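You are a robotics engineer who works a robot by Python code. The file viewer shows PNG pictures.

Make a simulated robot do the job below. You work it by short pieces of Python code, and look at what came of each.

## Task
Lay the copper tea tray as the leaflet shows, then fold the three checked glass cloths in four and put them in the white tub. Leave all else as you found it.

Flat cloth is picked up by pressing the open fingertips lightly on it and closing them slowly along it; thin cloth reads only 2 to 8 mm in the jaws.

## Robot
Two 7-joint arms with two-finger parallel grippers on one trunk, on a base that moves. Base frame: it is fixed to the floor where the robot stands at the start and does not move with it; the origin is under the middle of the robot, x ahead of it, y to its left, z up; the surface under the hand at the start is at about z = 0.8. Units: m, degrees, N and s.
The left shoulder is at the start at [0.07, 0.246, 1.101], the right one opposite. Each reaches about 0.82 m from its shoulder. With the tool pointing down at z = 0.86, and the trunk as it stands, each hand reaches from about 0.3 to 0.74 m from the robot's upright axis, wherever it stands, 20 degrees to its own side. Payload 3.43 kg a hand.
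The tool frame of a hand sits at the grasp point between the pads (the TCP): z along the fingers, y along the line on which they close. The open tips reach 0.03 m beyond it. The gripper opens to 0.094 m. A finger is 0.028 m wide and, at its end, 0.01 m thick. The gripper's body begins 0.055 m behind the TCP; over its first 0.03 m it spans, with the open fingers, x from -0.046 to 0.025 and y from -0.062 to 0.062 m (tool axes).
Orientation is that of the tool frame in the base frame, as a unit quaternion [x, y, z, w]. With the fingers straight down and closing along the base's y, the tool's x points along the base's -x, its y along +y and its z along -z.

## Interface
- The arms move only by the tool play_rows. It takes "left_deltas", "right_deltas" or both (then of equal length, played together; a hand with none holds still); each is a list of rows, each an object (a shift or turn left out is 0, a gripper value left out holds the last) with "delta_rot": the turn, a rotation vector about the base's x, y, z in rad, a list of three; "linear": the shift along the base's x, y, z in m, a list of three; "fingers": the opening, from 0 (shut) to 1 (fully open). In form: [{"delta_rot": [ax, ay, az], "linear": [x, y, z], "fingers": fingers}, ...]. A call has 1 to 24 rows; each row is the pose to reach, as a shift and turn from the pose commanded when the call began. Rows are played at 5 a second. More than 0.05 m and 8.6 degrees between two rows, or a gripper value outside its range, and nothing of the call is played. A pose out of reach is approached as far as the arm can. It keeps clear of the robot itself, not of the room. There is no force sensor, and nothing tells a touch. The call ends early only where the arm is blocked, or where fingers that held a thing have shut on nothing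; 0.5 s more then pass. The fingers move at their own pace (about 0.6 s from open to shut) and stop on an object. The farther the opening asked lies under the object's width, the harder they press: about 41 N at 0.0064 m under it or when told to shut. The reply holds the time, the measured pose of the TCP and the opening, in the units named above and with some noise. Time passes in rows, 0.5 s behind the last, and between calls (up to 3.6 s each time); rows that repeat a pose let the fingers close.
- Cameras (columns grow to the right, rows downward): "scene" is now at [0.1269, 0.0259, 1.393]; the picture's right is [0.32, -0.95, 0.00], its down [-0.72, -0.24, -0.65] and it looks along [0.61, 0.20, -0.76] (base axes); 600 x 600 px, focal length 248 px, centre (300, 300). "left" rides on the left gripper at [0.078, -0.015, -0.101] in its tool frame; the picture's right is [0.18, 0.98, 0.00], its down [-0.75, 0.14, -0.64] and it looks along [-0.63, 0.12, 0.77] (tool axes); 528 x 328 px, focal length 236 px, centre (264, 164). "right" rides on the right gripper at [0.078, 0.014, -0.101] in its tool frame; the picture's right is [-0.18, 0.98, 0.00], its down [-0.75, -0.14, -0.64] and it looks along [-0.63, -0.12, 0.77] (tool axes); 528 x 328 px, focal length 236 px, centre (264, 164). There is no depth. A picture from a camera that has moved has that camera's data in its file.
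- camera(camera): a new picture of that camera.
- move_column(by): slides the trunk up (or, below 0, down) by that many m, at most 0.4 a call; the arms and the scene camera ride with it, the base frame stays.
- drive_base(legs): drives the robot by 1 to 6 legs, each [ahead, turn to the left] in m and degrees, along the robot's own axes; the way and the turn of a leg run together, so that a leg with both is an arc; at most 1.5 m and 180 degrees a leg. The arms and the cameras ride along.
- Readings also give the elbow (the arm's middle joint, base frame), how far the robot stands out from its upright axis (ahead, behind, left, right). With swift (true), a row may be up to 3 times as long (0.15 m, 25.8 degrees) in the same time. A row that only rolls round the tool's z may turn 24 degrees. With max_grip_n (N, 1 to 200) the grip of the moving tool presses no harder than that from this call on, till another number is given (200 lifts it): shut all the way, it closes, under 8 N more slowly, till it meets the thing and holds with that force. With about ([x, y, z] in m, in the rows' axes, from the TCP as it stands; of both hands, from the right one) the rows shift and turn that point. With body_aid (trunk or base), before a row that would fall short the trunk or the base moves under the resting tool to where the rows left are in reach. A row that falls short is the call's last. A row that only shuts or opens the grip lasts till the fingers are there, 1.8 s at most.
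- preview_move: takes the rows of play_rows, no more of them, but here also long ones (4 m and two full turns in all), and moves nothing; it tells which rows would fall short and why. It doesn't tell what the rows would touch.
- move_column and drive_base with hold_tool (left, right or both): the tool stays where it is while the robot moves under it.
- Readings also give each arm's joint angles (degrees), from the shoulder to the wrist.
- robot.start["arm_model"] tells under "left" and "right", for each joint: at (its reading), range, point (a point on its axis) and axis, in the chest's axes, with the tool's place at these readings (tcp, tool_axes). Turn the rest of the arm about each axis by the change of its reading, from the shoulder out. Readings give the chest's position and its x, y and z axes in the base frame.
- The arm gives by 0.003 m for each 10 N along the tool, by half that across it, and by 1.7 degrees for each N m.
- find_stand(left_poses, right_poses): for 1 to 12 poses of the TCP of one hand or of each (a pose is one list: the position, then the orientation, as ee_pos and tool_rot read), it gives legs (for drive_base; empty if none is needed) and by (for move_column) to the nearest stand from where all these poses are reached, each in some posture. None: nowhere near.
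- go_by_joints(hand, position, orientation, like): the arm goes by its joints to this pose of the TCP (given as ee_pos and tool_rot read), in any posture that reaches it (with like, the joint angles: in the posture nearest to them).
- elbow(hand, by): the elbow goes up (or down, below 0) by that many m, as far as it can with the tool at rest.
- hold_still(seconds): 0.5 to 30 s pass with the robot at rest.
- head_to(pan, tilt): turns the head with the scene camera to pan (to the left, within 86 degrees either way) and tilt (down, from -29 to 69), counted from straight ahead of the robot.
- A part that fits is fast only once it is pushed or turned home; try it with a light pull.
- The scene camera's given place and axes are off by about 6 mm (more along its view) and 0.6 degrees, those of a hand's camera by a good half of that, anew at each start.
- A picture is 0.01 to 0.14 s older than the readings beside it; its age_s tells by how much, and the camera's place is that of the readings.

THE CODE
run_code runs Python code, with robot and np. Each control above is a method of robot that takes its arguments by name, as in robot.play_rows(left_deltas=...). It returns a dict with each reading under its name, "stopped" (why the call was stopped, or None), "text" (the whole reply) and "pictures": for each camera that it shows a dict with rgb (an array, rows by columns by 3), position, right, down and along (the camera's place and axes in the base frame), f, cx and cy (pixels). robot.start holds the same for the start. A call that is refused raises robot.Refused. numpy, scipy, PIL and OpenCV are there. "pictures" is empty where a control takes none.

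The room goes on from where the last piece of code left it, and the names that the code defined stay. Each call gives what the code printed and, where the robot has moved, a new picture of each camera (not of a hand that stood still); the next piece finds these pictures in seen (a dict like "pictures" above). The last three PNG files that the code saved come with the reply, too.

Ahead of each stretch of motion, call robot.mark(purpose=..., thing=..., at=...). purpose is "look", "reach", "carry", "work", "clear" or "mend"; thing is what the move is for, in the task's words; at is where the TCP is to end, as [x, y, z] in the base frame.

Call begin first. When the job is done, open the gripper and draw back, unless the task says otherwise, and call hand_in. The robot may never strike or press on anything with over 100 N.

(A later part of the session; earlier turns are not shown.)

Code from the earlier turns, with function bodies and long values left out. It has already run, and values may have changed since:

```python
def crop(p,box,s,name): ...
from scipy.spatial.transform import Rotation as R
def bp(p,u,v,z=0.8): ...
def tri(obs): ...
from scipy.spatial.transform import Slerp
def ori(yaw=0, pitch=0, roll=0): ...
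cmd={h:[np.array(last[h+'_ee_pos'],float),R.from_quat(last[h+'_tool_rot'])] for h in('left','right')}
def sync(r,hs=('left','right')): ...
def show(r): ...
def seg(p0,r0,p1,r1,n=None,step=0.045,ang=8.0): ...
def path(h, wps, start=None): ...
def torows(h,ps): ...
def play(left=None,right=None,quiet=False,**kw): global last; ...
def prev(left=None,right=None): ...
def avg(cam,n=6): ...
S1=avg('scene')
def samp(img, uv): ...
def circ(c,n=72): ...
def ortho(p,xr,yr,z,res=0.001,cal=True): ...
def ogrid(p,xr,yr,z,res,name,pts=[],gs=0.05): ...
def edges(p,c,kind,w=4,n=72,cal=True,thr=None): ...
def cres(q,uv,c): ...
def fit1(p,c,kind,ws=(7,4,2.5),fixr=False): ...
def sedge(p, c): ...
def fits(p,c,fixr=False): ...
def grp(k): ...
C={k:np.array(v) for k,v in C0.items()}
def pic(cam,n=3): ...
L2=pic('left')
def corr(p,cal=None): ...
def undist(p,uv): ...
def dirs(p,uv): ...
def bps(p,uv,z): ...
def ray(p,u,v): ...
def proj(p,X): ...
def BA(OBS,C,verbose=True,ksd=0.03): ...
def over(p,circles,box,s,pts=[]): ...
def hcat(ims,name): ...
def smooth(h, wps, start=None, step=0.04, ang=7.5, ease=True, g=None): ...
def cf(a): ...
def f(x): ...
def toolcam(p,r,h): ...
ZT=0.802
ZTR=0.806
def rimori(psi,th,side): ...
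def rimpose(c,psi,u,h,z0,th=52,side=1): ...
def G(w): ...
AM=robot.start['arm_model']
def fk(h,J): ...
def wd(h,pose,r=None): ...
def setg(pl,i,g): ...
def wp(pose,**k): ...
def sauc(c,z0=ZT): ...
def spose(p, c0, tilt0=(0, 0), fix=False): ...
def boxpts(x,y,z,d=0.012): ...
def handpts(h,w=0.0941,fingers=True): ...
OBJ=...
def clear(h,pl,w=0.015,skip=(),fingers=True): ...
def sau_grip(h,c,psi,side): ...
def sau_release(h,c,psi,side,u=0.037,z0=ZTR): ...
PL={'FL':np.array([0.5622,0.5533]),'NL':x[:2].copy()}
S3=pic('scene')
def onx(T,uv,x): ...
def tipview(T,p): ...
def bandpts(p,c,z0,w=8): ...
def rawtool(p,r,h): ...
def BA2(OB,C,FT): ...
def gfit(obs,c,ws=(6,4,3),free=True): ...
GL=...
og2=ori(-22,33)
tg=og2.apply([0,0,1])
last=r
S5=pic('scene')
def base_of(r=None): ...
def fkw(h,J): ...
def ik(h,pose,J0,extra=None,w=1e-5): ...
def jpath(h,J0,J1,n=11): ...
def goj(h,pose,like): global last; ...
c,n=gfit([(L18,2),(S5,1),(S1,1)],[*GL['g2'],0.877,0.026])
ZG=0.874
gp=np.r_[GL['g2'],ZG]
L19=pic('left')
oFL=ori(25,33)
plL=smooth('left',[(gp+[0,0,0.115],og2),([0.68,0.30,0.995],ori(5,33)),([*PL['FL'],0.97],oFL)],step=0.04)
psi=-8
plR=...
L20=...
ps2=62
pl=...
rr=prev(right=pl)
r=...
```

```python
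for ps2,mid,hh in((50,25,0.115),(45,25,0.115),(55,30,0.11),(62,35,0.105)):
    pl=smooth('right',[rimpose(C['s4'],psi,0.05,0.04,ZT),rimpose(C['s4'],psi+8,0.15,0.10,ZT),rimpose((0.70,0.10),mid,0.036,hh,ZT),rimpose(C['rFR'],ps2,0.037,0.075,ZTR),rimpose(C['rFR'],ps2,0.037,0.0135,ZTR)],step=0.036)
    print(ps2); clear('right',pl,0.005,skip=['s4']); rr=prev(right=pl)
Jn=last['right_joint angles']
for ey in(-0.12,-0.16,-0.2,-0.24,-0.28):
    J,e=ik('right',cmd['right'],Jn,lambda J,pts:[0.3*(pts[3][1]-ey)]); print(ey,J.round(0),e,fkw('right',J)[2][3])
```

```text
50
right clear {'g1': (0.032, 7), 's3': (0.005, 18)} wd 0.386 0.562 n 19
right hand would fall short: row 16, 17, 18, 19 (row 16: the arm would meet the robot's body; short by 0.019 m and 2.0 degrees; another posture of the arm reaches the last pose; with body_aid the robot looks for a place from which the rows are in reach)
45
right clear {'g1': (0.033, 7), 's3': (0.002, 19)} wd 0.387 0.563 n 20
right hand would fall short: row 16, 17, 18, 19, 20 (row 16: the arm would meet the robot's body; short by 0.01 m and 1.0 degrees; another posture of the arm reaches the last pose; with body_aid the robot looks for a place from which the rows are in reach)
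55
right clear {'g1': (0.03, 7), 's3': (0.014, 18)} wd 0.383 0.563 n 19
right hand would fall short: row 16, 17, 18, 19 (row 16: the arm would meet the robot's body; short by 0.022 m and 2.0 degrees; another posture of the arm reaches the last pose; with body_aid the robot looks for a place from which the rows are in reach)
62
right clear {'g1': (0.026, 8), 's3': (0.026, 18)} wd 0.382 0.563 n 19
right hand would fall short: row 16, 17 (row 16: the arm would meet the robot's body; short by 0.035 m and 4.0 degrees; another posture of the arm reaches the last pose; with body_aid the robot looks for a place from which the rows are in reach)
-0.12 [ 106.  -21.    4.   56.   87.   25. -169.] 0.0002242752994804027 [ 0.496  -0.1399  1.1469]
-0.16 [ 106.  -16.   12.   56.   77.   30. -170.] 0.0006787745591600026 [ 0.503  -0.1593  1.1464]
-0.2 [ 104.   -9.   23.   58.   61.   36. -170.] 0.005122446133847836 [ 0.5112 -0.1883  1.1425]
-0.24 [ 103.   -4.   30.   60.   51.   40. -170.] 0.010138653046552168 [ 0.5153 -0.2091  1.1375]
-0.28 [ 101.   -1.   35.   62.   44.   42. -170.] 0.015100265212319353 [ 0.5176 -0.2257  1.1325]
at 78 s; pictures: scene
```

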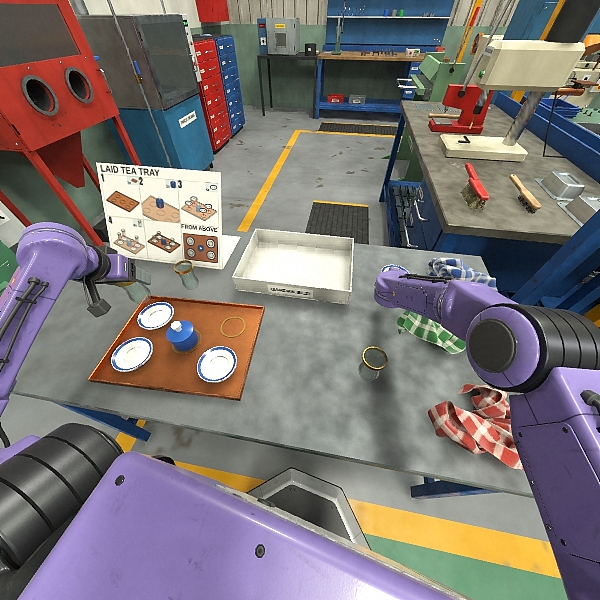

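```python
for ps2,mid,hh in((72,40,0.115),(82,45,0.115),(92,50,0.115)):
    pl=smooth('right',[rimpose(C['s4'],psi,0.05,0.04,ZT),rimpose(C['s4'],psi+8,0.15,0.105,ZT),rimpose((0.71,0.10),mid,0.036,hh,ZT),rimpose(C['rFR'],ps2,0.037,0.06,ZTR),rimpose(C['rFR'],ps2,0.037,0.0135,ZTR)],step=0.036)
    print(ps2); clear('right',pl,0.005,skip=['s4']); rr=prev(right=pl)
    for ey in(-0.10,-0.14,-0.18):
        J,e=ik('right',rimpose(C['rFR'],ps2,0.037,0.0135,ZTR),[114,-15,50,85,31,25,-160],lambda J,pts:[0.3*(pts[3][1]-ey)]); print('   ',ey,J.round(0),round(e,4),fkw('right',J)[2][3])
```

```text
72
right clear {'g1': (0.037, 8)} wd 0.389 0.563 n 19
every row is in reach
    -0.1 [ 108.  -21.   48.   81.   13.   10. -159.] 0.0002 [ 0.4844 -0.1211  1.1629]
    -0.14 [ 106.  -19.   50.   81.   20.   11. -170.] 0.0016 [ 0.4905 -0.1302  1.1544]
    -0.18 [ 104.  -17.   52.   82.   17.   12. -170.] 0.0065 [ 0.4955 -0.139   1.1479]
82
right clear {'g1': (0.037, 8)} wd 0.391 0.562 n 19
every row is in reach
    -0.1 [ 106.  -20.   48.   74.   23.   -5. -170.] 0.0046 [ 0.4894 -0.1266  1.1518]
    -0.14 [ 103.  -17.   51.   75.   -5.   -4. -148.] 0.0 [ 0.4969 -0.1397  1.141 ]
    -0.18 [ 86.  -8.  69.  75. -86. -20. -82.] 0.0 [ 0.5111 -0.1798  1.0719]
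92
right clear {'g1': (0.038, 9)} wd 0.396 0.563 n 20
every row is in reach
    -0.1 [ 102.  -20.   46.   65.   24.  -22. -170.] 0.0046 [ 0.4913 -0.125   1.136 ]
    -0.14 [  99.  -17.   51.   66.   11.  -20. -164.] 0.0 [ 0.4991 -0.14    1.1242]
    -0.18 [  80.   -7.   77.   66.  -58.  -32. -118.] 0.0 [ 0.5067 -0.1796  1.0431]
at 78 s; pictures: scene
```

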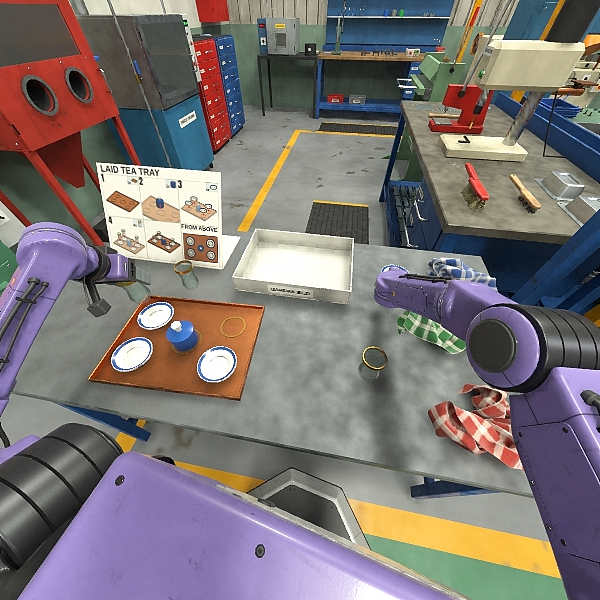

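```python
ps2=74
pl=smooth('right',[rimpose(C['s4'],psi,0.05,0.045,ZT),rimpose(C['s4'],psi+8,0.15,0.11,ZT),rimpose((0.71,0.10),40,0.036,0.118,ZT),rimpose((0.612,0.325),ps2,0.037,0.07,ZTR),rimpose(C['rFR'],ps2,0.037,0.04,ZTR)],step=0.036)
rr=prev(right=pl+[(*rimpose(C['rFR'],ps2,0.037,0.0135,ZTR),None)])
if 'every row' in rr['text']:
    robot.mark(purpose='carry',thing='saucer',at=list(rimpose(C['rFR'],ps2,0.037,0.0135,ZTR)[0]))
    r=play(right=pl); R8=pic('right')
    x,n,e=spose(R8,[*C['rFR'][:2],ZTR+0.021],(-0.17*0.96,0.17*0.27)); print(x,n,e,np.degrees(x[3:]),C['rFR'])
    hcat([over(R8,[C[k] for k in('rC','rFR')],(0,0,528,328),3)],'a.png')
```

```text
every row is in reach
t 82.5 stopped None
  left [0.5627, 0.5534, 0.9697] err [ 0.0005  0.0001 -0.0003] 0.2deg w 0.0535 J [147.8, 122.9, 55.2, 122.0, -86.8, -108.5, 60.1] el [0.17, 0.503, 0.976]
  right [0.5906, 0.2776, 0.8645] err [-0.0008  0.0001  0.    ] 0.4deg w 0.0042 J [113.9, -21.2, 48.2, 82.2, 2.6, 6.2, -143.5] el [0.477, -0.121, 1.189]
[ 0.6052  0.3368  0.8274 -0.1618  0.0566] 40 0.25335738668739977 [-9.2696  3.2455] [0.6081 0.3358 0.8064 0.0329]
at 82 s; pictures: scene, right, a.png
```

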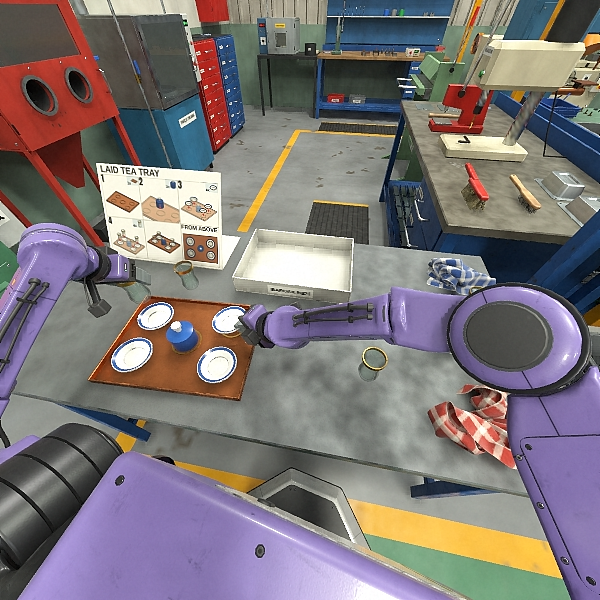

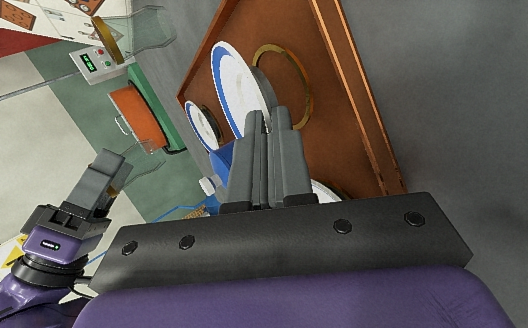

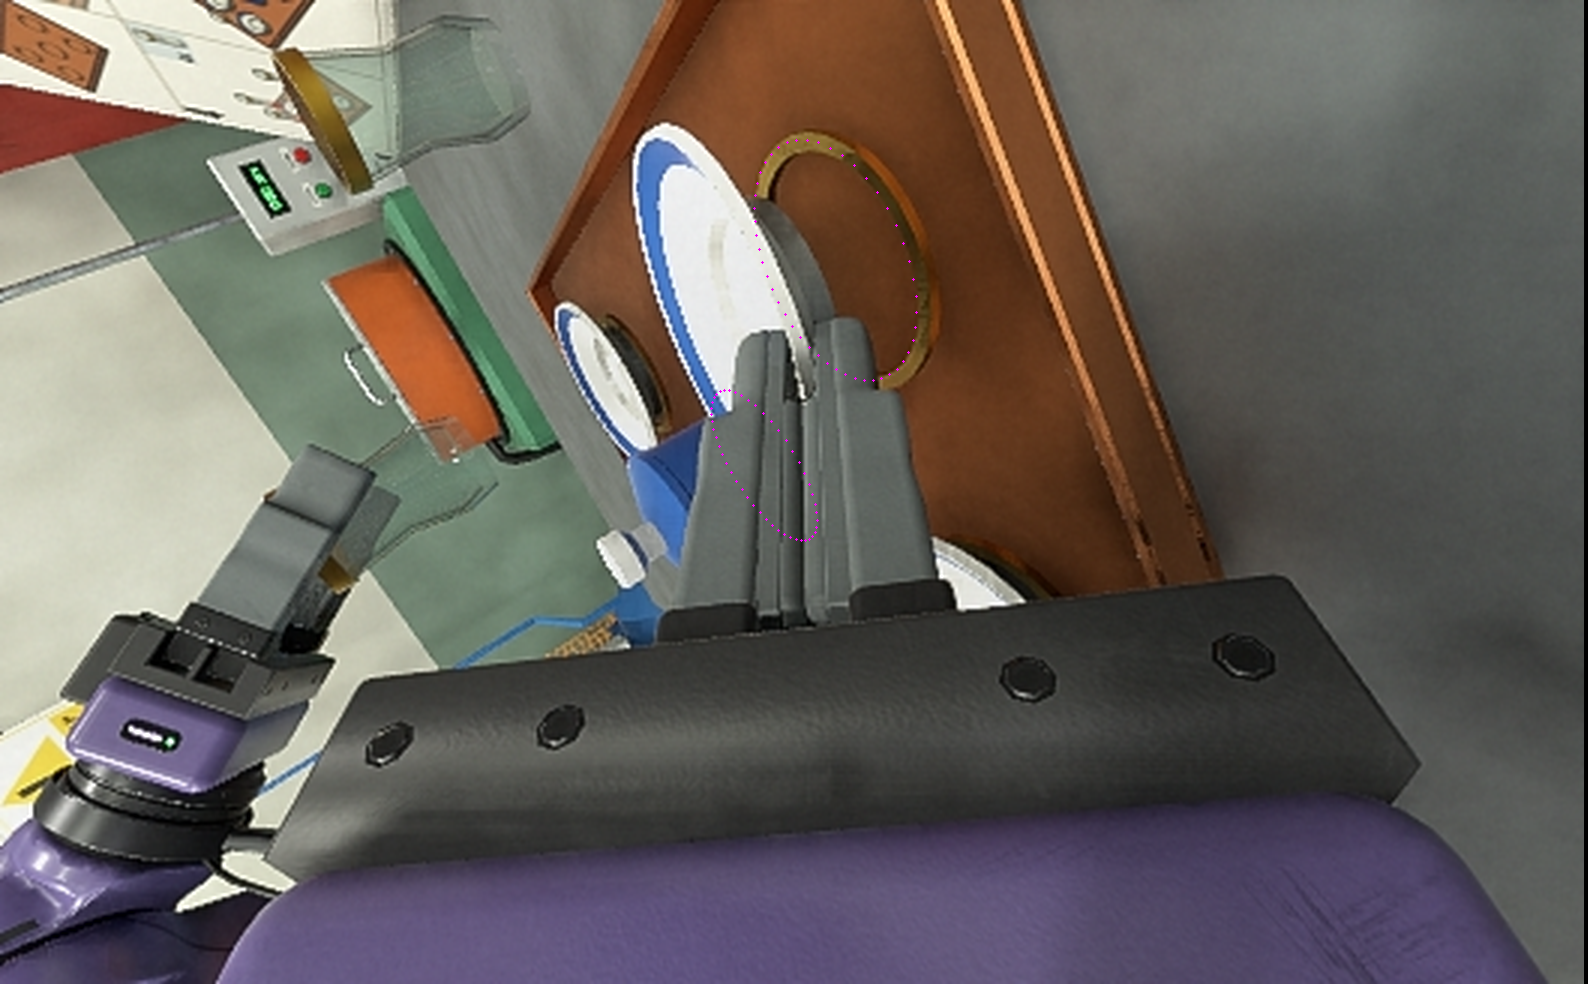

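```python
r=sau_release('right',C['rFR'][:2]+[0.0015,0],ps2,1)
R9=pic('right'); x,n,e=spose(R9,[*C['rFR'][:2],ZTR],fix=True); print(x,n,e,C['rFR']); PL['FR']=x[:2].copy(); OBJ['s4']=(x[0],x[1],0.048,0.823)
robot.mark(purpose='carry',thing='tea glass',at=[*PL['FL'],0.881])
r=play(left=smooth('left',[([*PL['FL'],0.903],oFL)])); L21=pic('left')
print(spose(L21,[*PL['FL'],ZTR],fix=True))
def glassc(p,z): return [(p[0],p[1],z,0.0205),(p[0],p[1],z+0.079,0.027)]
hcat([over(L19,glassc(GL['g2'],0.802),(190,0,340,200),5),over(L21,glassc(np.array(r['left_ee_pos']),r['left_ee_pos'][2]-0.072)+[(*PL['FL'],ZTR+0.0062,0.0254)],(190,0,340,200),5)],'a.png')
```

```text
t 85.6 stopped None
  left [0.5626, 0.5535, 0.9696] err [ 0.0004  0.0002 -0.0004] 0.2deg w 0.0535 J [147.8, 122.9, 55.2, 122.0, -86.8, -108.5, 60.1] el [0.17, 0.5031, 0.976]
  right [0.5844, 0.2507, 0.8695] err [-0.0008  0.0001  0.    ] 0.3deg w 0.0143 J [115.8, -16.1, 49.0, 89.7, -0.8, 9.0, -143.4] el [0.483, -0.144, 1.202]
[ 0.6082  0.3342  0.806   0.     -0.    ] 57 0.35829610222968633 [0.6081 0.3358 0.8064 0.0329]
t 86.9 stopped None
  left [0.5626, 0.5536, 0.9025] err [ 0.0004  0.0003 -0.0005] 0.2deg w 0.0535 J [146.9, 129.6, 47.7, 121.7, -98.9, -98.3, 53.5] el [0.154, 0.483, 0.949]
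  right [0.5848, 0.2509, 0.8694] err [-0.0004  0.0003 -0.0001] 0.3deg w 0.0143 J [115.8, -16.1, 49.0, 89.6, -0.7, 8.9, -143.3] el [0.483, -0.144, 1.201]
(array([ 0.5623,  0.5532,  0.8071,  0.    , -0.    ]), np.int64(51), np.float64(0.47151399178625225))
at 87 s; pictures: scene, right, left, a.png
```

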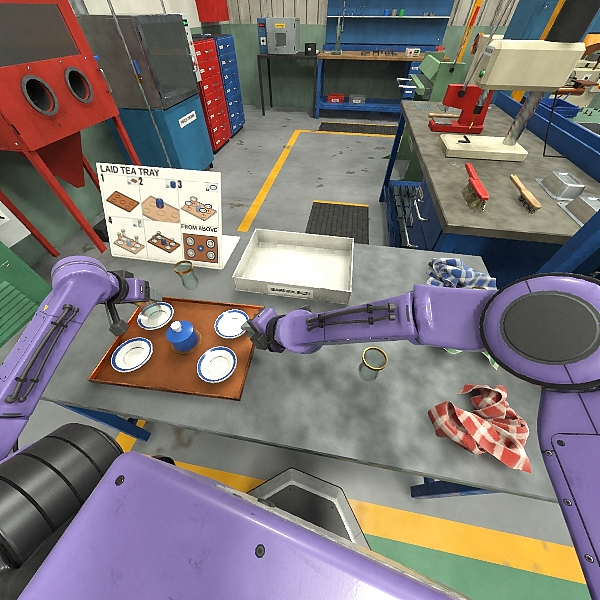

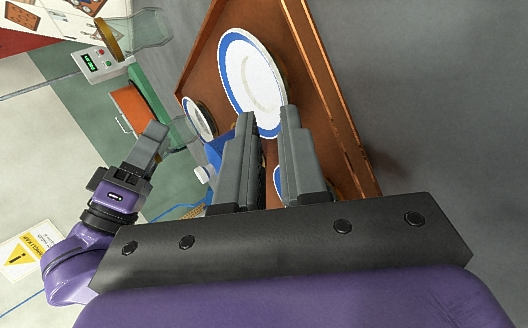

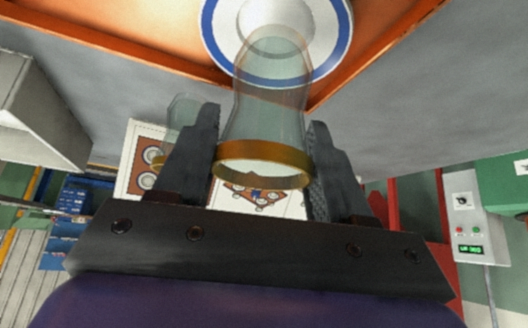

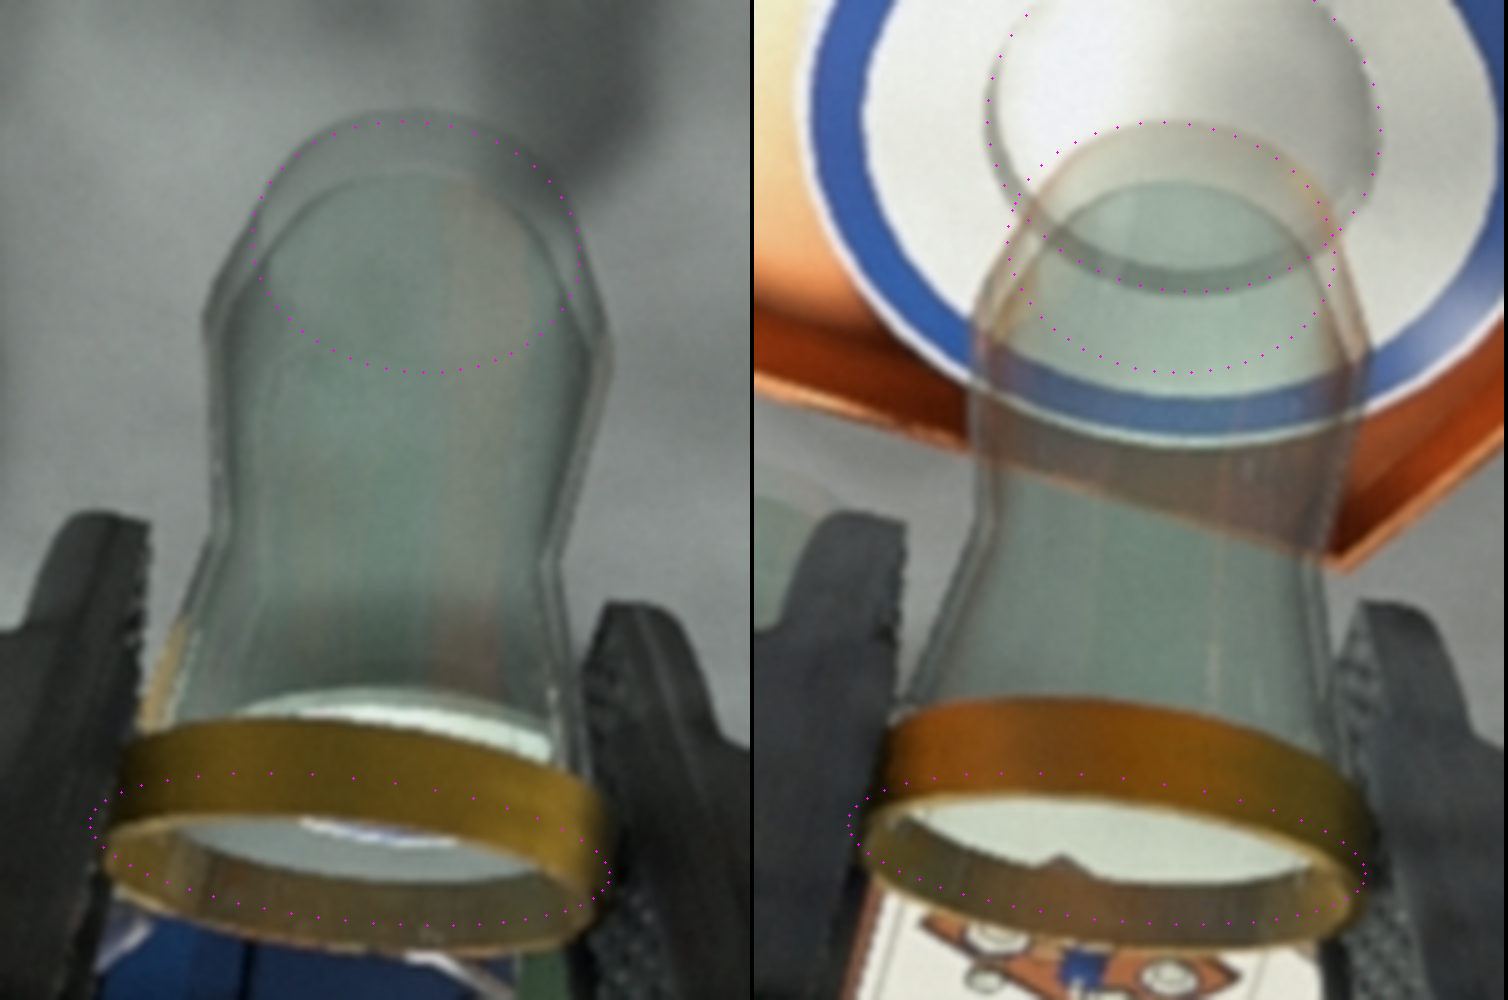

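```python
def glass_down(h,xy,o,z=0.8815):
    r=play(**{h:path(h,[dict(p=[*xy,z+0.008],r=o,n=1),dict(p=[*xy,z+0.002],n=1),dict(p=[*xy,z],n=1)])})
    robot.mark(purpose='clear',thing='tea glass',at=[*xy,0.96])
    return play(**{h:path(h,[dict(g=G(0.078),n=1)])},quiet=True)
r=glass_down('left',PL['FL']-[0.0003,0.0002],oFL)
L22=pic('left'); print(gfit([(L22,3)],[*PL['FL'],0.8885,0.0254],free=False))
OBJ['g2']=(*PL['FL'],0.028,0.893)
print('g4',gfit([(S5,1),(L20,1.5),(R9,1.5),(L2,1.3)],[*GL['g4'],0.881,0.0254]))
print('leaflet top right',tri([(corr(S1),125+955/8,140+105/8),(corr(pic('scene')),222,171.5)]),'bottom right',bp(corr(S1),125+945/8,140+822/8,0.802))
o4=ori(25,5)
g4p=np.r_[GL['g4'],ZG]
plL=smooth('left',[(cmd['left'][0]+[-0.01,-0.005,0.075],ori(25,28)),(g4p+[-0.02,0,0.085],o4),(g4p+[0,0,0.05],o4)])
pl2=smooth('left',[(g4p,o4),(g4p+[0,0,0.12],o4),([*PL['NL'],0.995],ori(45,5)),([*PL['NL'],0.8815],ori(45,5))],start=plL[-1][:2])
clear('left',plL,0.078); prev(left=plL+pl2)
o3=ori(-5,25); g3p=np.r_[GL['g3'],ZG]
plR=smooth('right',[(cmd['right'][0]+[0,-0.02,0.06],cmd['right'][1]),([0.70,0.0,0.99],Slerp([0,1],R.concatenate([cmd['right'][1],o3]))(0.5)),(g3p-0.11*o3.apply([0,0,1]),o3)])
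pr2=smooth('right',[(g3p,o3),(g3p+[0,0,0.11],o3),([0.70,0.1,0.99],ori(35,25)),([*PL['FR'],0.96],ori(65,25)),([*PL['FR'],0.8815],ori(65,25))],start=plR[-1][:2])
clear('right',plR,0.078); prev(right=plR+pr2)
```

```text
t 87.8 stopped None
  left [0.562, 0.5534, 0.8842] err [0.0001 0.0003 0.0027] 0.3deg w 0.0535 J [147.2, 131.8, 45.3, 121.2, -102.7, -95.5, 51.4] el [0.151, 0.476, 0.941]
  right [0.5845, 0.2503, 0.8699] err [-0.0007 -0.0003  0.0004] 0.2deg w 0.0143 J [115.6, -16.1, 49.0, 89.5, -0.8, 9.0, -143.4] el [0.483, -0.144, 1.202]
(array([0.5649, 0.5519, 0.8885, 0.0254]), [10])
g4 (array([0.7144, 0.5491, 0.8801, 0.0293]), [24, 33, 25, 28])
leaflet top right (array([0.9959, 0.5332, 1.0494]), [0.00035258368690133405, 0.0003525836869016552]) bottom right [0.808  0.4897 0.802 ]
left clear {'g4': (0.014, 7), 'g2': (0.011, 0)} wd 0.357 0.549 n 8
every row is in reach
right clear {} wd 0.383 0.529 n 24
right hand would fall short: row 22, 23, 24 (row 22: joint 7 at its end (1 is at the shoulder); short by 0.044 m and 6.0 degrees; no clear posture reaches the last pose from here; with body_aid the robot looks for a place from which the rows are in reach)
at 89 s; pictures: scene, left
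```

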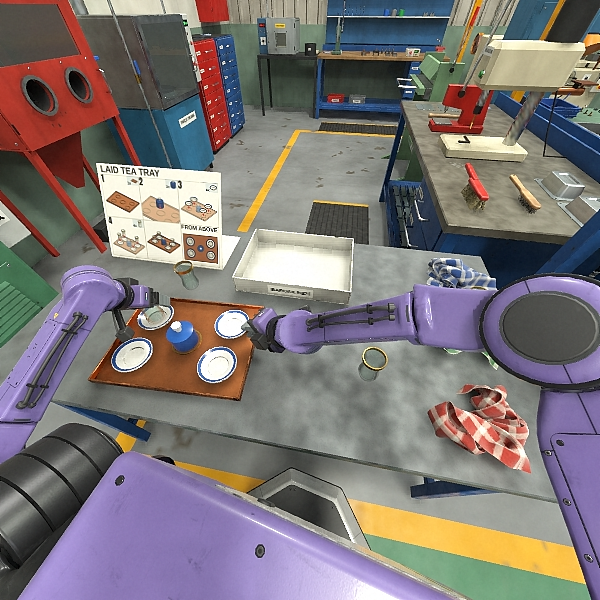

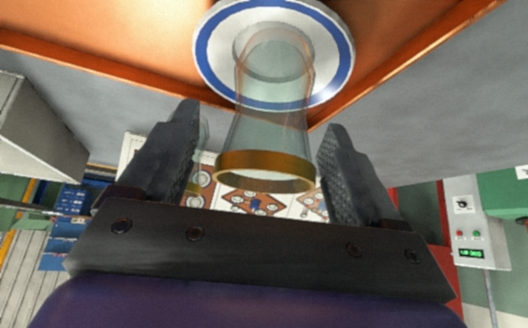

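```python
def postures(h,pose,n=24,seed=0,show_=True):
    rng=np.random.default_rng(seed); lo,hi=np.array(AM[h]['range']).T; out=[]
    for i in range(n):
        J0=np.array([rng.uniform(90,155),rng.uniform(-5,50),rng.uniform(10,70),rng.uniform(50,120),rng.uniform(-120,120),rng.uniform(-100,100),rng.uniform(-150,150)])
        J,e=ik(h,pose,J0,lambda J,pts:[2e-4*(J[2]-45)])
        if e<5e-4 and all(np.abs(J-o).max()>15 for o in out): out.append(J)
    if show_:
        for J in out: print('   ',J.round(0),'el',fkw(h,J)[2][3].round(3))
    return out
o3=ori(0,40)
print(last['right_joint angles'])
for nm,pose in(('pre',(g3p-0.11*o3.apply([0,0,1]),o3)),('g3',(g3p,o3)),('FR',(np.r_[PL['FR'],0.8835],ori(62,40))),('g1',(np.r_[GL['g1'],ZG],ori(30,40))),('NR',(np.r_[PL['NR'],0.8835],ori(70,40)))):
    print(nm); postures('right',pose,10)
```

```text
[115.7, -16.1, 49.0, 89.6, -0.8, 8.9, -143.4]
pre
    [125.  49.  45.  96. -90. -49.  67.] el [ 0.411 -0.451  1.201]
    [ 124.   49.   45.   96.   65.   49. -139.] el [ 0.411 -0.451  1.2  ]
g3
    [108.  35.  45.  73. -87. -35.  58.] el [ 0.473 -0.396  1.158]
    [ 108.   35.   45.   73.   75.   35. -140.] el [ 0.473 -0.396  1.157]
FR
g1
    [122.  30.  45. 133.  27.  51. -95.] el [ 0.462 -0.371  1.224]
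    [ 122.   30.   45.  133. -126.  -51.  111.] el [ 0.462 -0.372  1.223]
NR
    [ 43. -20. 108.  86.   1.  90. 170.] el [ 0.415 -0.119  0.916]
    [ 103.  -21.   70.   86.   59.   43. -136.] el [ 0.485 -0.116  1.152]
    [103. -21.  70.  86. -98. -43.  66.] el [ 0.485 -0.116  1.152]
at 89 s; pictures: none, as the robot has not moved
```

```python
for yw,pt in((62,40),(72,42),(55,42)):
    o3=ori(0,pt)
    plR=smooth('right',[(cmd['right'][0]+[0,-0.02,0.06],cmd['right'][1]),([0.70,0.0,0.99],Slerp([0,1],R.concatenate([cmd['right'][1],o3]))(0.5)),(g3p-0.11*o3.apply([0,0,1]),o3)])
    pr2=smooth('right',[(g3p,o3),(g3p+[0,0,0.11],o3),([0.70,0.1,0.99],ori(35,pt)),([*PL['FR'],0.94],ori(yw,pt)),([*PL['FR'],0.8835],ori(yw,pt))],start=plR[-1][:2])
    print(yw,pt); clear('right',pr2,0.054,skip=['g3']); prev(right=plR+pr2)
    for ez in(1.1,1.13,1.16):
        J,e=ik('right',pr2[-1],[103,-15,60,70,60,40,-136],lambda J,pts:[0.3*(pts[3][2]-ez)]); print('   ',J.round(0),round(e,4),fkw('right',J)[2][3])
```

```text
62 40
right clear {'s4': (0.032, 25)} wd 0.452 0.576 n 26
right hand would fall short: row 23, 24 (row 23: the arm would meet the robot's body; short by 0.022 m and 2.0 degrees; the last pose is in reach with the trunk moved by -0.05 m; with body_aid the robot looks for a place from which the rows are in reach)
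    [  87.  -21.   80.   63.   57.   50. -160.] 0.0124 [ 0.4887 -0.1145  1.0809]
    [  91.  -21.   76.   64.   63.   46. -157.] 0.0151 [ 0.4896 -0.1149  1.0971]
    [  94.  -21.   73.   66.   67.   43. -155.] 0.0181 [ 0.4897 -0.1153  1.1108]
72 42
right clear {'s4': (0.033, 25)} wd 0.446 0.576 n 26
right hand would fall short: row 23, 24 (row 23: joint 7 at its end (1 is at the shoulder); short by 0.015 m and 2.0 degrees; another posture of the arm reaches the last pose; with body_aid the robot looks for a place from which the rows are in reach)
    [  90.  -21.   75.   62.   72.   40. -170.] 0.0098 [ 0.4896 -0.1151  1.0949]
    [  93.  -21.   72.   63.   78.   37. -170.] 0.0112 [ 0.4899 -0.1155  1.1065]
    [  96.  -21.   70.   64.   83.   35. -170.] 0.0138 [ 0.4896 -0.1158  1.1174]
55 42
right clear {'s4': (0.033, 25)} wd 0.446 0.571 n 26
right hand would fall short: row 23, 24 (row 23: the arm would meet the robot's body; short by 0.032 m and 3.0 degrees; no clear posture reaches the last pose from here; it does with the tool turned by [6.0, 9.0, 10.0] degrees about the base axes; with body_aid the robot looks for a place from which the rows are in reach)
    [  86.  -21.   80.   66.   47.   52. -148.] 0.0135 [ 0.4885 -0.1146  1.0784]
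    [  90.  -21.   76.   67.   52.   49. -144.] 0.0163 [ 0.4896 -0.1149  1.0944]
    [  93.  -21.   73.   68.   56.   46. -142.] 0.0193 [ 0.4897 -0.1153  1.1082]
at 89 s; pictures: scene
```

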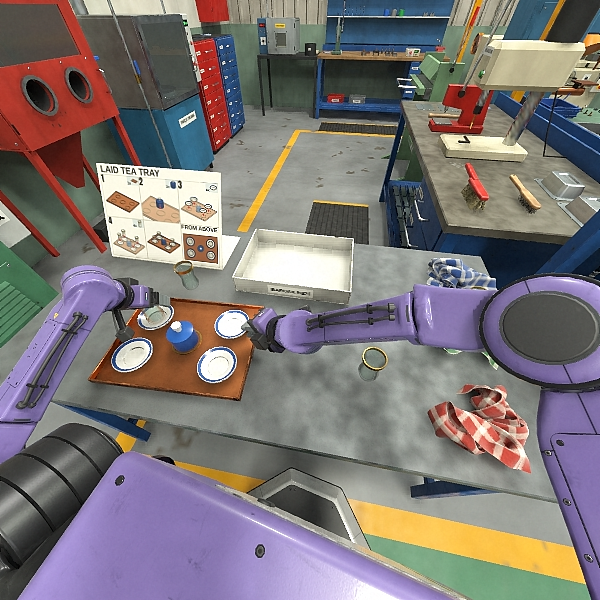

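```python
for yw,pt in((75,45),(82,45)):
    o3=ori(0,pt)
    plR=smooth('right',[(cmd['right'][0]+[0,-0.02,0.06],cmd['right'][1]),([0.70,0.0,0.99],Slerp([0,1],R.concatenate([cmd['right'][1],o3]))(0.5)),(g3p-0.11*o3.apply([0,0,1]),o3)])
    pr2=smooth('right',[(g3p,o3),(g3p+[-0.02,0,0.115],o3),([0.64,0.05,0.995],ori(45,pt)),([*PL['NR'],0.94],ori(yw,pt)),([*PL['NR'],0.8835],ori(yw,pt))],start=plR[-1][:2])
    print(yw,pt); clear('right',pr2,0.054,skip=['g3']); prev(right=plR+pr2)
    for ez in(1.1,1.13,1.16):
        J,e=ik('right',pr2[-1],[103,-15,60,70,60,40,-136],lambda J,pts:[0.3*(pts[3][2]-ez)]); print('   ',J.round(0),round(e,4),fkw('right',J)[2][3])
```

```text
75 45
right clear {'s3': (0.034, 25)} wd 0.375 0.52 n 26
every row is in reach
    [  91.  -15.   76.   89.   47.   45. -144.] 0.0 [ 0.5017 -0.1421  1.1   ]
    [  98.  -17.   72.   89.   52.   39. -138.] 0.0 [ 0.4967 -0.1337  1.13  ]
    [ 105.  -20.   67.   89.   56.   32. -130.] 0.0 [ 0.4867 -0.1225  1.16  ]
82 45
right clear {'s3': (0.034, 25)} wd 0.375 0.52 n 26
every row is in reach
    [  91.  -14.   76.   87.   58.   40. -157.] 0.0 [ 0.5035 -0.1472  1.1   ]
    [  98.  -16.   71.   87.   63.   34. -151.] 0.0 [ 0.4987 -0.1385  1.13  ]
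    [ 105.  -19.   67.   87.   69.   26. -145.] 0.0 [ 0.4888 -0.127   1.16  ]
at 89 s; pictures: scene
```

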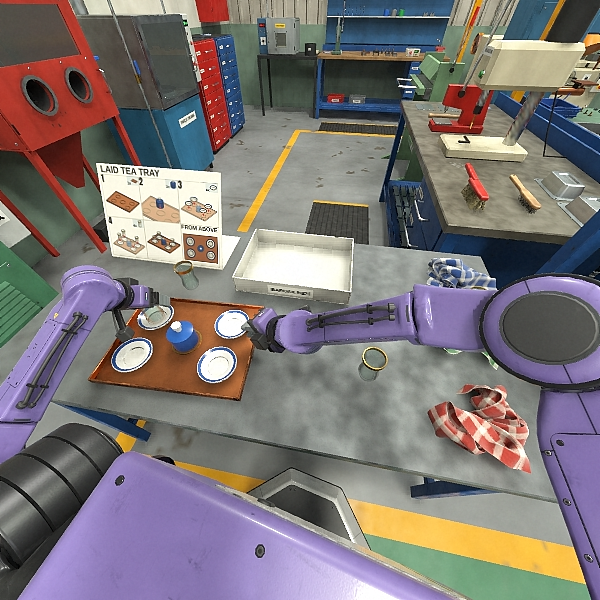

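```python
o3=ori(0,45); t3=o3.apply([0,0,1])
plR=setg(smooth('right',[(cmd['right'][0]+[0,-0.02,0.06],cmd['right'][1]),([0.70,0.0,0.99],Slerp([0,1],R.concatenate([cmd['right'][1],o3]))(0.5)),(g3p-0.10*t3,o3)]),3,G(0.078))
GL['g4']=np.array([0.713,0.547]); g4p=np.r_[GL['g4'],ZG]
plL=smooth('left',[(cmd['left'][0]+[-0.01,-0.005,0.08],ori(25,30)),(g4p+[-0.03,-0.01,0.095],o4),(g4p+[-0.005,0,0.075],o4)],step=0.03)
clear('left',plL,0.078);clear('right',plR,0.078)
robot.mark(purpose='reach',thing='two tea glasses',at=list(g3p))
r=play(left=plL,right=plR,max_grip_n=200)
L23=pic('left');R10=pic('right');S6=pic('scene')
c4,n=gfit([(L23,3)],[*GL['g4'],0.881,0.0254],free=False); print(c4,n)
c3,n=gfit([(R10,3)],[*GL['g3'],0.881,0.0254],free=False); print(c3,n)
print(gfit([(S6,1)],[*PL['FL'],0.8905,0.0254],free=False),PL['FL'])
hcat([over(L23,glassc(c4,0.802),(190,0,340,200),4),over(R10,glassc(c3,0.802),(190,0,340,200),4)],'a.png')
```

```text
left clear {'g4': (0.034, 9), 'g2': (0.011, 0)} wd 0.354 0.55 n 10
right clear {} wd 0.365 0.474 n 23
t 93.8 stopped None
  left [0.7088, 0.5468, 0.9485] err [ 0.0008 -0.0002 -0.0005] 0.1deg w 0.0776 J [127.4, 62.3, 39.9, 68.2, -43.1, -92.3, 49.7] el [0.363, 0.494, 1.174]
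  right [0.8109, -0.2914, 0.9447] err [-0.0008 -0.0004 -0.    ] 0.4deg w 0.0784 J [125.3, 49.7, 40.9, 99.6, 54.9, 42.6, -126.3] el [0.408, -0.454, 1.199]
[0.7111 0.5442 0.881  0.0254] [72]
[ 0.8833 -0.2929  0.881   0.0254] [72]
(array([0.5613, 0.5554, 0.8905, 0.0254]), [53]) [0.5622 0.5533]
at 94 s; pictures: scene, right, left, a.png
```

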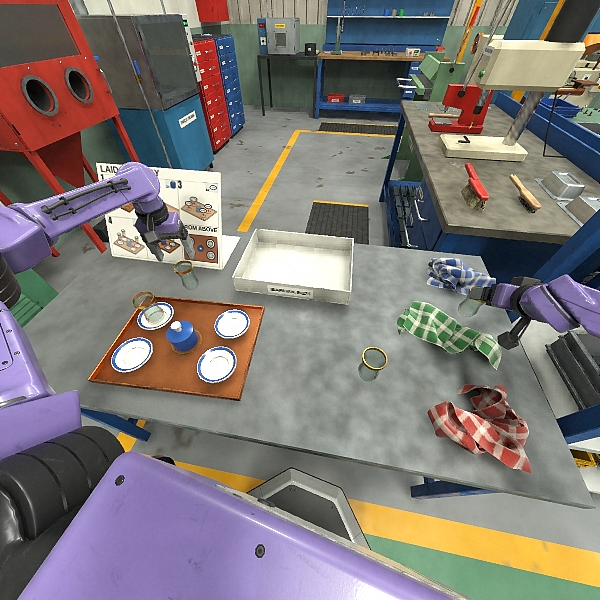

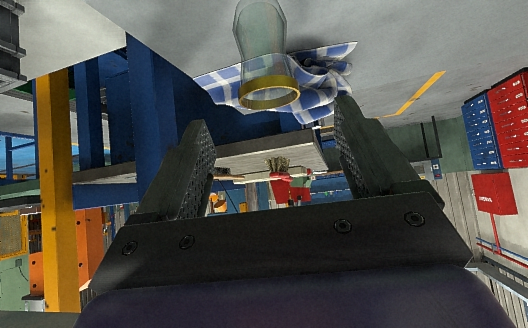

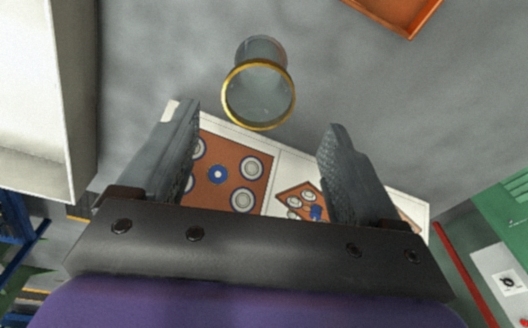

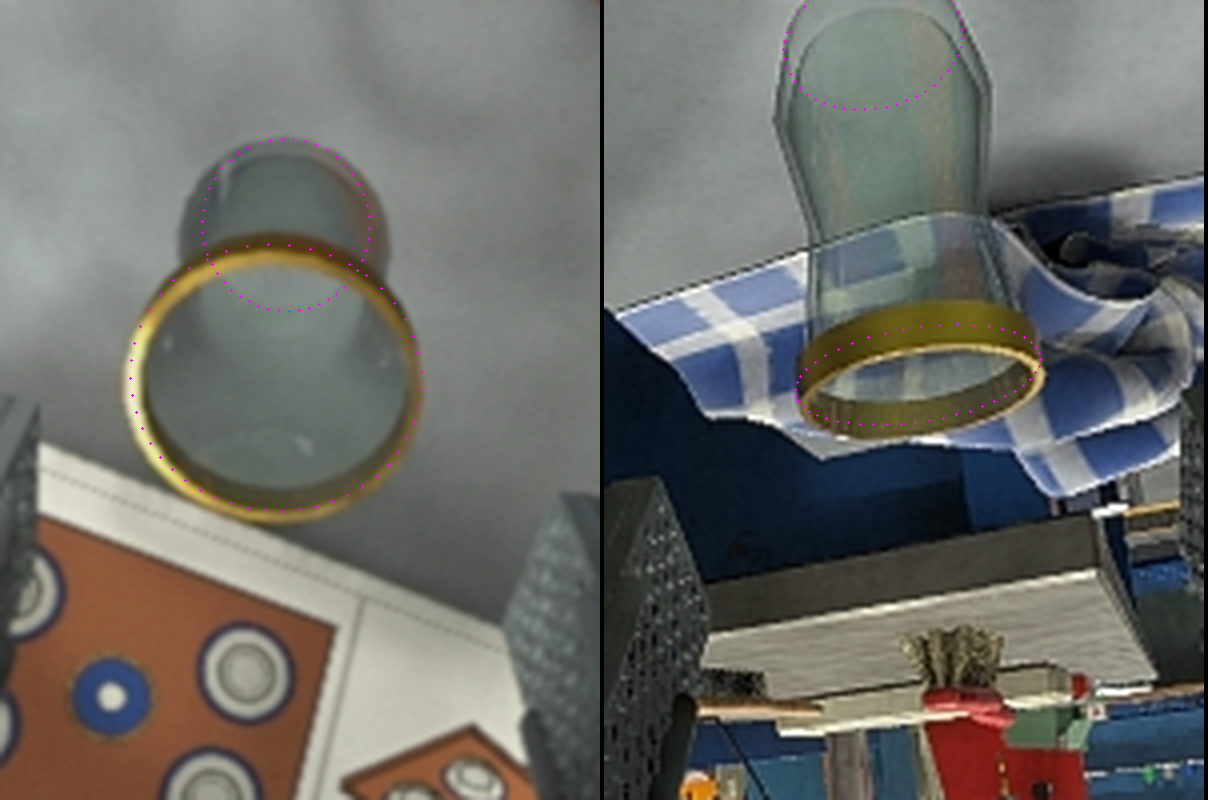

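```python
GL['g4']=c4[:2].copy();GL['g3']=c3[:2].copy(); g4p=np.r_[GL['g4'],ZG]; g3p=np.r_[GL['g3'],ZG]
r=play(left=smooth('left',[(g4p+[0,0,0.04],o4),(g4p,o4)],step=0.03),right=smooth('right',[(g3p,o3)]))
r=play(left=path('left',[dict(g=0.3,n=1)]),right=path('right',[dict(g=0.3,n=1)]),max_grip_n=14)
del OBJ['g4'],OBJ['g3']
oNL=ori(45,5); oNR=ori(75,45)
plL=smooth('left',[(g4p+[0,0,0.125],o4),([*PL['NL'],1.0],oNL),([*PL['NL'],0.903],oNL)],step=0.028)
plR=smooth('right',[(g3p+[-0.02,0,0.12],o3),([0.64,0.05,1.0],ori(45,45)),([PL['NR'][0]+0.005,PL['NR'][1]-0.02,0.95],oNR),([*PL['NR'],0.903],oNR)],step=0.036)
def heldclear(pl):
    b={}
    for q,o,g in pl:
        for k,(x,y,rr,zt) in OBJ.items():
            dr=np.hypot(q[0]-x,q[1]-y)-rr-0.027; dz=q[2]-0.072-zt; d=np.hypot(max(dr,0),max(dz,0)); b[k]=min(b.get(k,9),round(float(d),3))
    print('held',{k:v for k,v in b.items() if v<0.04})
heldclear(plL);heldclear(plR); clear('left',plL,0.054);clear('right',plR,0.054)
rr=prev(left=plL,right=plR)
```

```text
t 95.1 stopped None
  left [0.7111, 0.5442, 0.8736] err [-0.      0.     -0.0004] 0.1deg w 0.0776 J [118.9, 61.2, 38.0, 67.9, -46.0, -79.6, 45.0] el [0.377, 0.491, 1.156]
  right [0.8826, -0.2929, 0.8743] err [-0.0007  0.      0.0003] 0.4deg w 0.0784 J [108.1, 37.3, 44.3, 76.1, 62.7, 31.0, -127.6] el [0.468, -0.405, 1.1559]
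t 97.3 stopped None
  left [0.7114, 0.5441, 0.8738] err [ 0.0003 -0.0001 -0.0002] 0.1deg w 0.0518 J [118.9, 61.0, 37.9, 67.7, -45.7, -79.7, 44.9] el [0.377, 0.491, 1.156]
  right [0.8828, -0.2928, 0.8741] err [-0.0005  0.0001  0.0001] 0.3deg w 0.0566 J [108.1, 37.1, 44.3, 76.1, 62.6, 31.1, -127.4] el [0.468, -0.404, 1.156]
held {'s2': 0.008, 'g2': 0.034}
held {'s3': 0.008}
left clear {} wd 0.336 0.554 n 19
right clear {} wd 0.375 0.522 n 25
every row is in reach
at 97 s; pictures: scene, right, left
```

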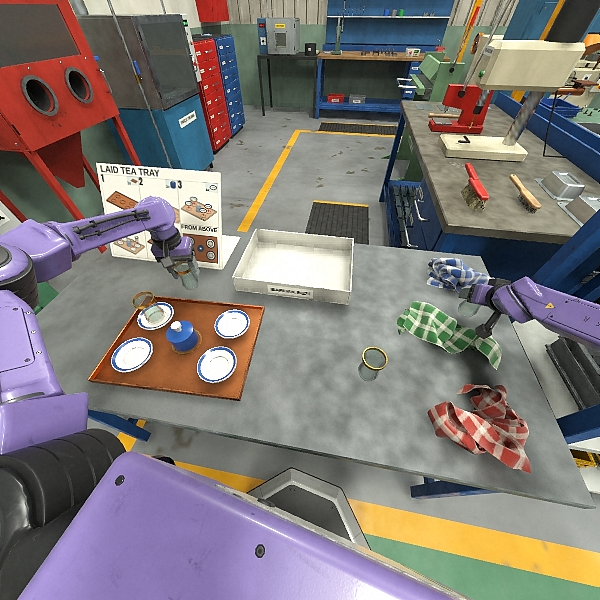

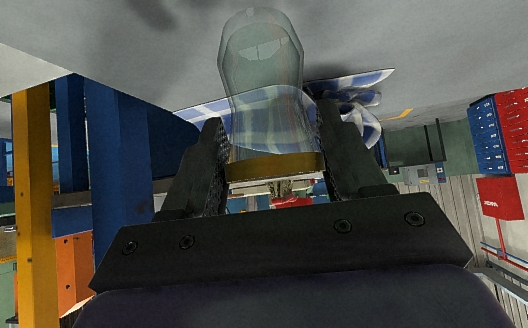

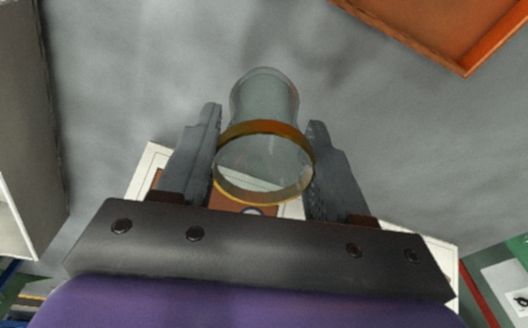

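```python
rc=robot.camera(camera='right'); print(rc['text'])
w=rc.get('right_gripper_width',0.054)
if w<0.055:
    robot.mark(purpose='carry',thing='two tea glasses',at=[*PL['NR'],0.8835])
    r=play(left=plL,right=plR)
    L24=pic('left');R11=pic('right')
    hcat([over(L24,glassc(np.array(r['left_ee_pos']),r['left_ee_pos'][2]-0.072)+[(*PL['NL'],ZTR+0.0062,0.0254)],(190,0,340,200),5),over(R11,glassc(np.array(r['right_ee_pos']),r['right_ee_pos'][2]-0.072)+[(*PL['NR'],ZTR+0.0062,0.0254)],(190,0,340,200),5)],'a.png')
```

```text
taken
t 98.9 stopped stopped in row 5 (left hand): the held thing left the tool; the commanded pose is now the measured one
  left [0.7096, 0.5442, 0.9818] err [ 0.217   0.0143 -0.018 ] 16.2deg w 0.037 J [131.6, 61.1, 38.8, 67.5, -39.9, -96.7, 51.3] el [0.361, 0.491, 1.187]
  right [0.849, -0.2709, 0.9925] err [ 0.1687 -0.259  -0.0064] 34.1deg w 0.0566 J [125.0, 43.2, 45.3, 89.5, 69.4, 43.5, -139.9] el [0.427, -0.429, 1.213]
time_s: 98.9
left_ee_pos: [0.7096, 0.5442, 0.9818]
left_tool_rot: [-0.217, 0.975, 0.008, 0.043]
left_gripper_width: 0.037
left_joint angles: [131.6, 61.1, 38.8, 67.5, -39.9, -96.7, 51.3]
left_elbow: [0.361, 0.491, 1.187]
right_ee_pos: [0.849, -0.2709, 0.9925]
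right_tool_rot: [-0.023, 0.924, 0.008, 0.383]
right_gripper_width: 0.0566
right_joint angles: [125.0, 43.2, 45.3, 89.5, 69.4, 43.5, -139.9]
right_elbow: [0.427, -0.429, 1.213]
left joints allow a turn about the tool's z of: [230.0, -170.0]
right joints allow a turn about the tool's z of: [330.0, -30.0]
trunk travel left (down, up): [-0.681, 0.159]
robot x, y, heading: [0.1575, 0.0002, 0.1]
stands out: [0.72, 0.27, 0.6, 0.51]
chest position: [0.1604, 0.0, 1.1007]
chest axes: [[1.0, 0.0011, -0.0008], [-0.0011, 1.0, 0.0], [0.0008, 0.0, 1.0]]
head pan, tilt: [18.5, 49.8]
stopped in row 5 (left hand): the held thing left the tool; the commanded pose is now the measured one
at 99 s; pictures: scene, right, left, a.png
```

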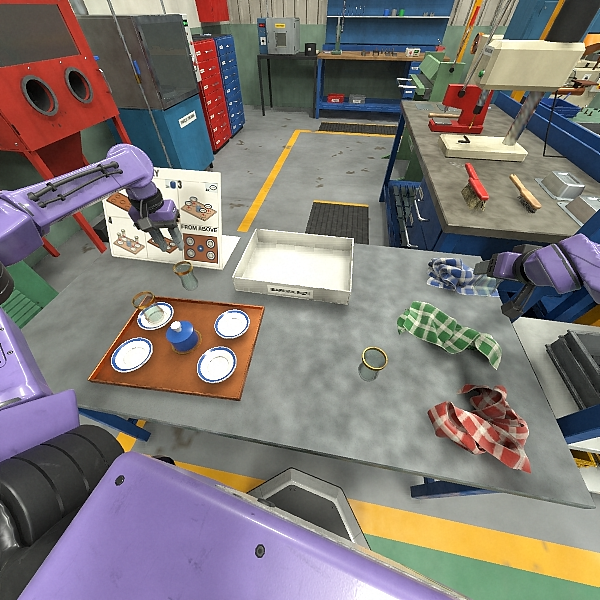

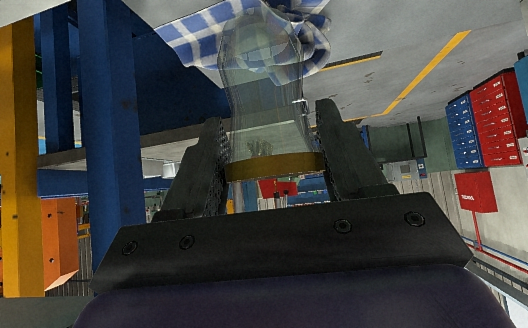

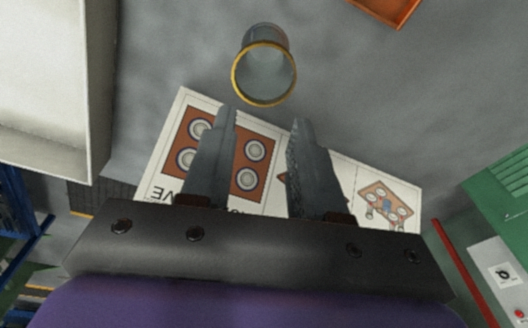

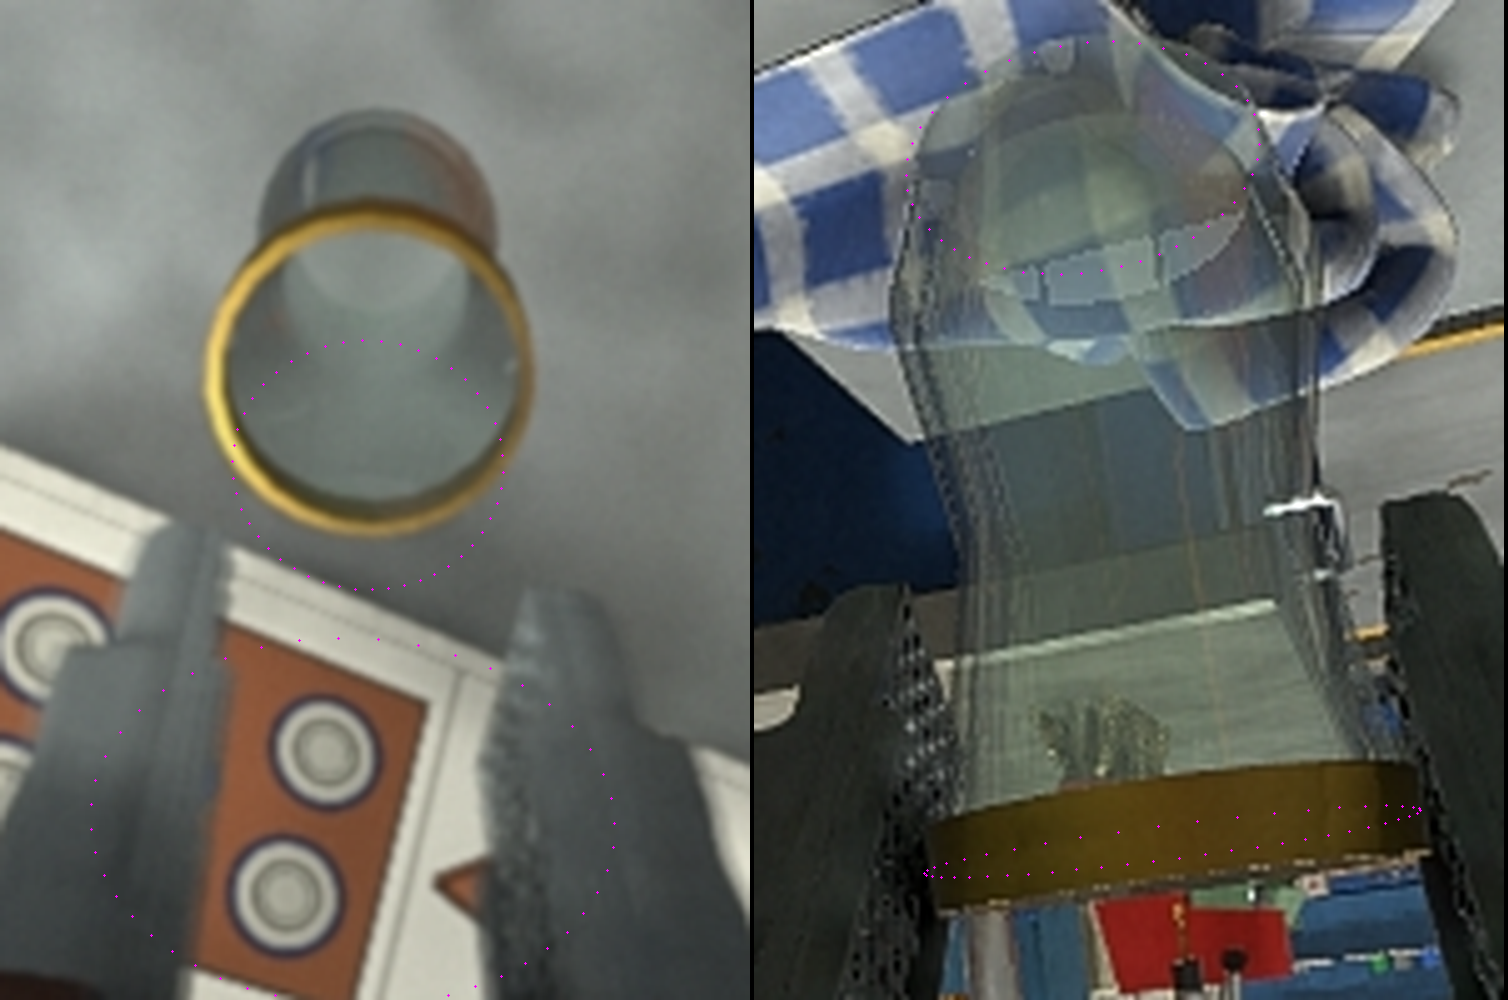

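```python
c4,n=gfit([(L24,3)],[*GL['g4'],0.881,0.0254],free=False); print(c4,n,GL['g4'])
print(gfit([(L24,3),(L23,3),(S6,1)],[*GL['g4'],0.881,0.0254]))
GL['g4']=c4[:2].copy(); OBJ['g4']=(*GL['g4'],0.028,0.885); g4p=np.r_[GL['g4'],ZG]
o4=ori(50,42); t4=o4.apply([0,0,1])
plL=setg(smooth('left',[(g4p-0.09*t4+[0,0,0.01],o4)]),0,G(0.078))
pl2=smooth('left',[(g4p,o4),(g4p+[0,0,0.125],o4),([0.50,0.535,1.0],ori(10,42)),([*PL['NL'],0.97],ori(0,42)),([*PL['NL'],0.8835],ori(0,42))],start=plL[-1][:2],step=0.03)
plR=smooth('right',[([0.64,0.05,1.0],ori(45,45)),([PL['NR'][0]+0.005,PL['NR'][1]-0.02,0.95],oNR),([*PL['NR'],0.903],oNR)],step=0.036)
clear('left',plL,0.078);clear('left',pl2,0.078,skip=['g4']); heldclear(plR)
prev(left=plL+pl2); rr=prev(left=plL,right=plR)
```

```text
[0.7081 0.5433 0.881  0.0254] [72] [0.7111 0.5442]
(array([0.7118, 0.5446, 0.8812, 0.0263]), [72, 72, 33])
left clear {} wd 0.389 0.531 n 7
left clear {'s2': (0.033, 20), 'g2': (0.039, 2)} wd 0.294 0.449 n 21
held {'s3': 0.008}
every row is in reach
every row is in reach
at 99 s; pictures: scene
```

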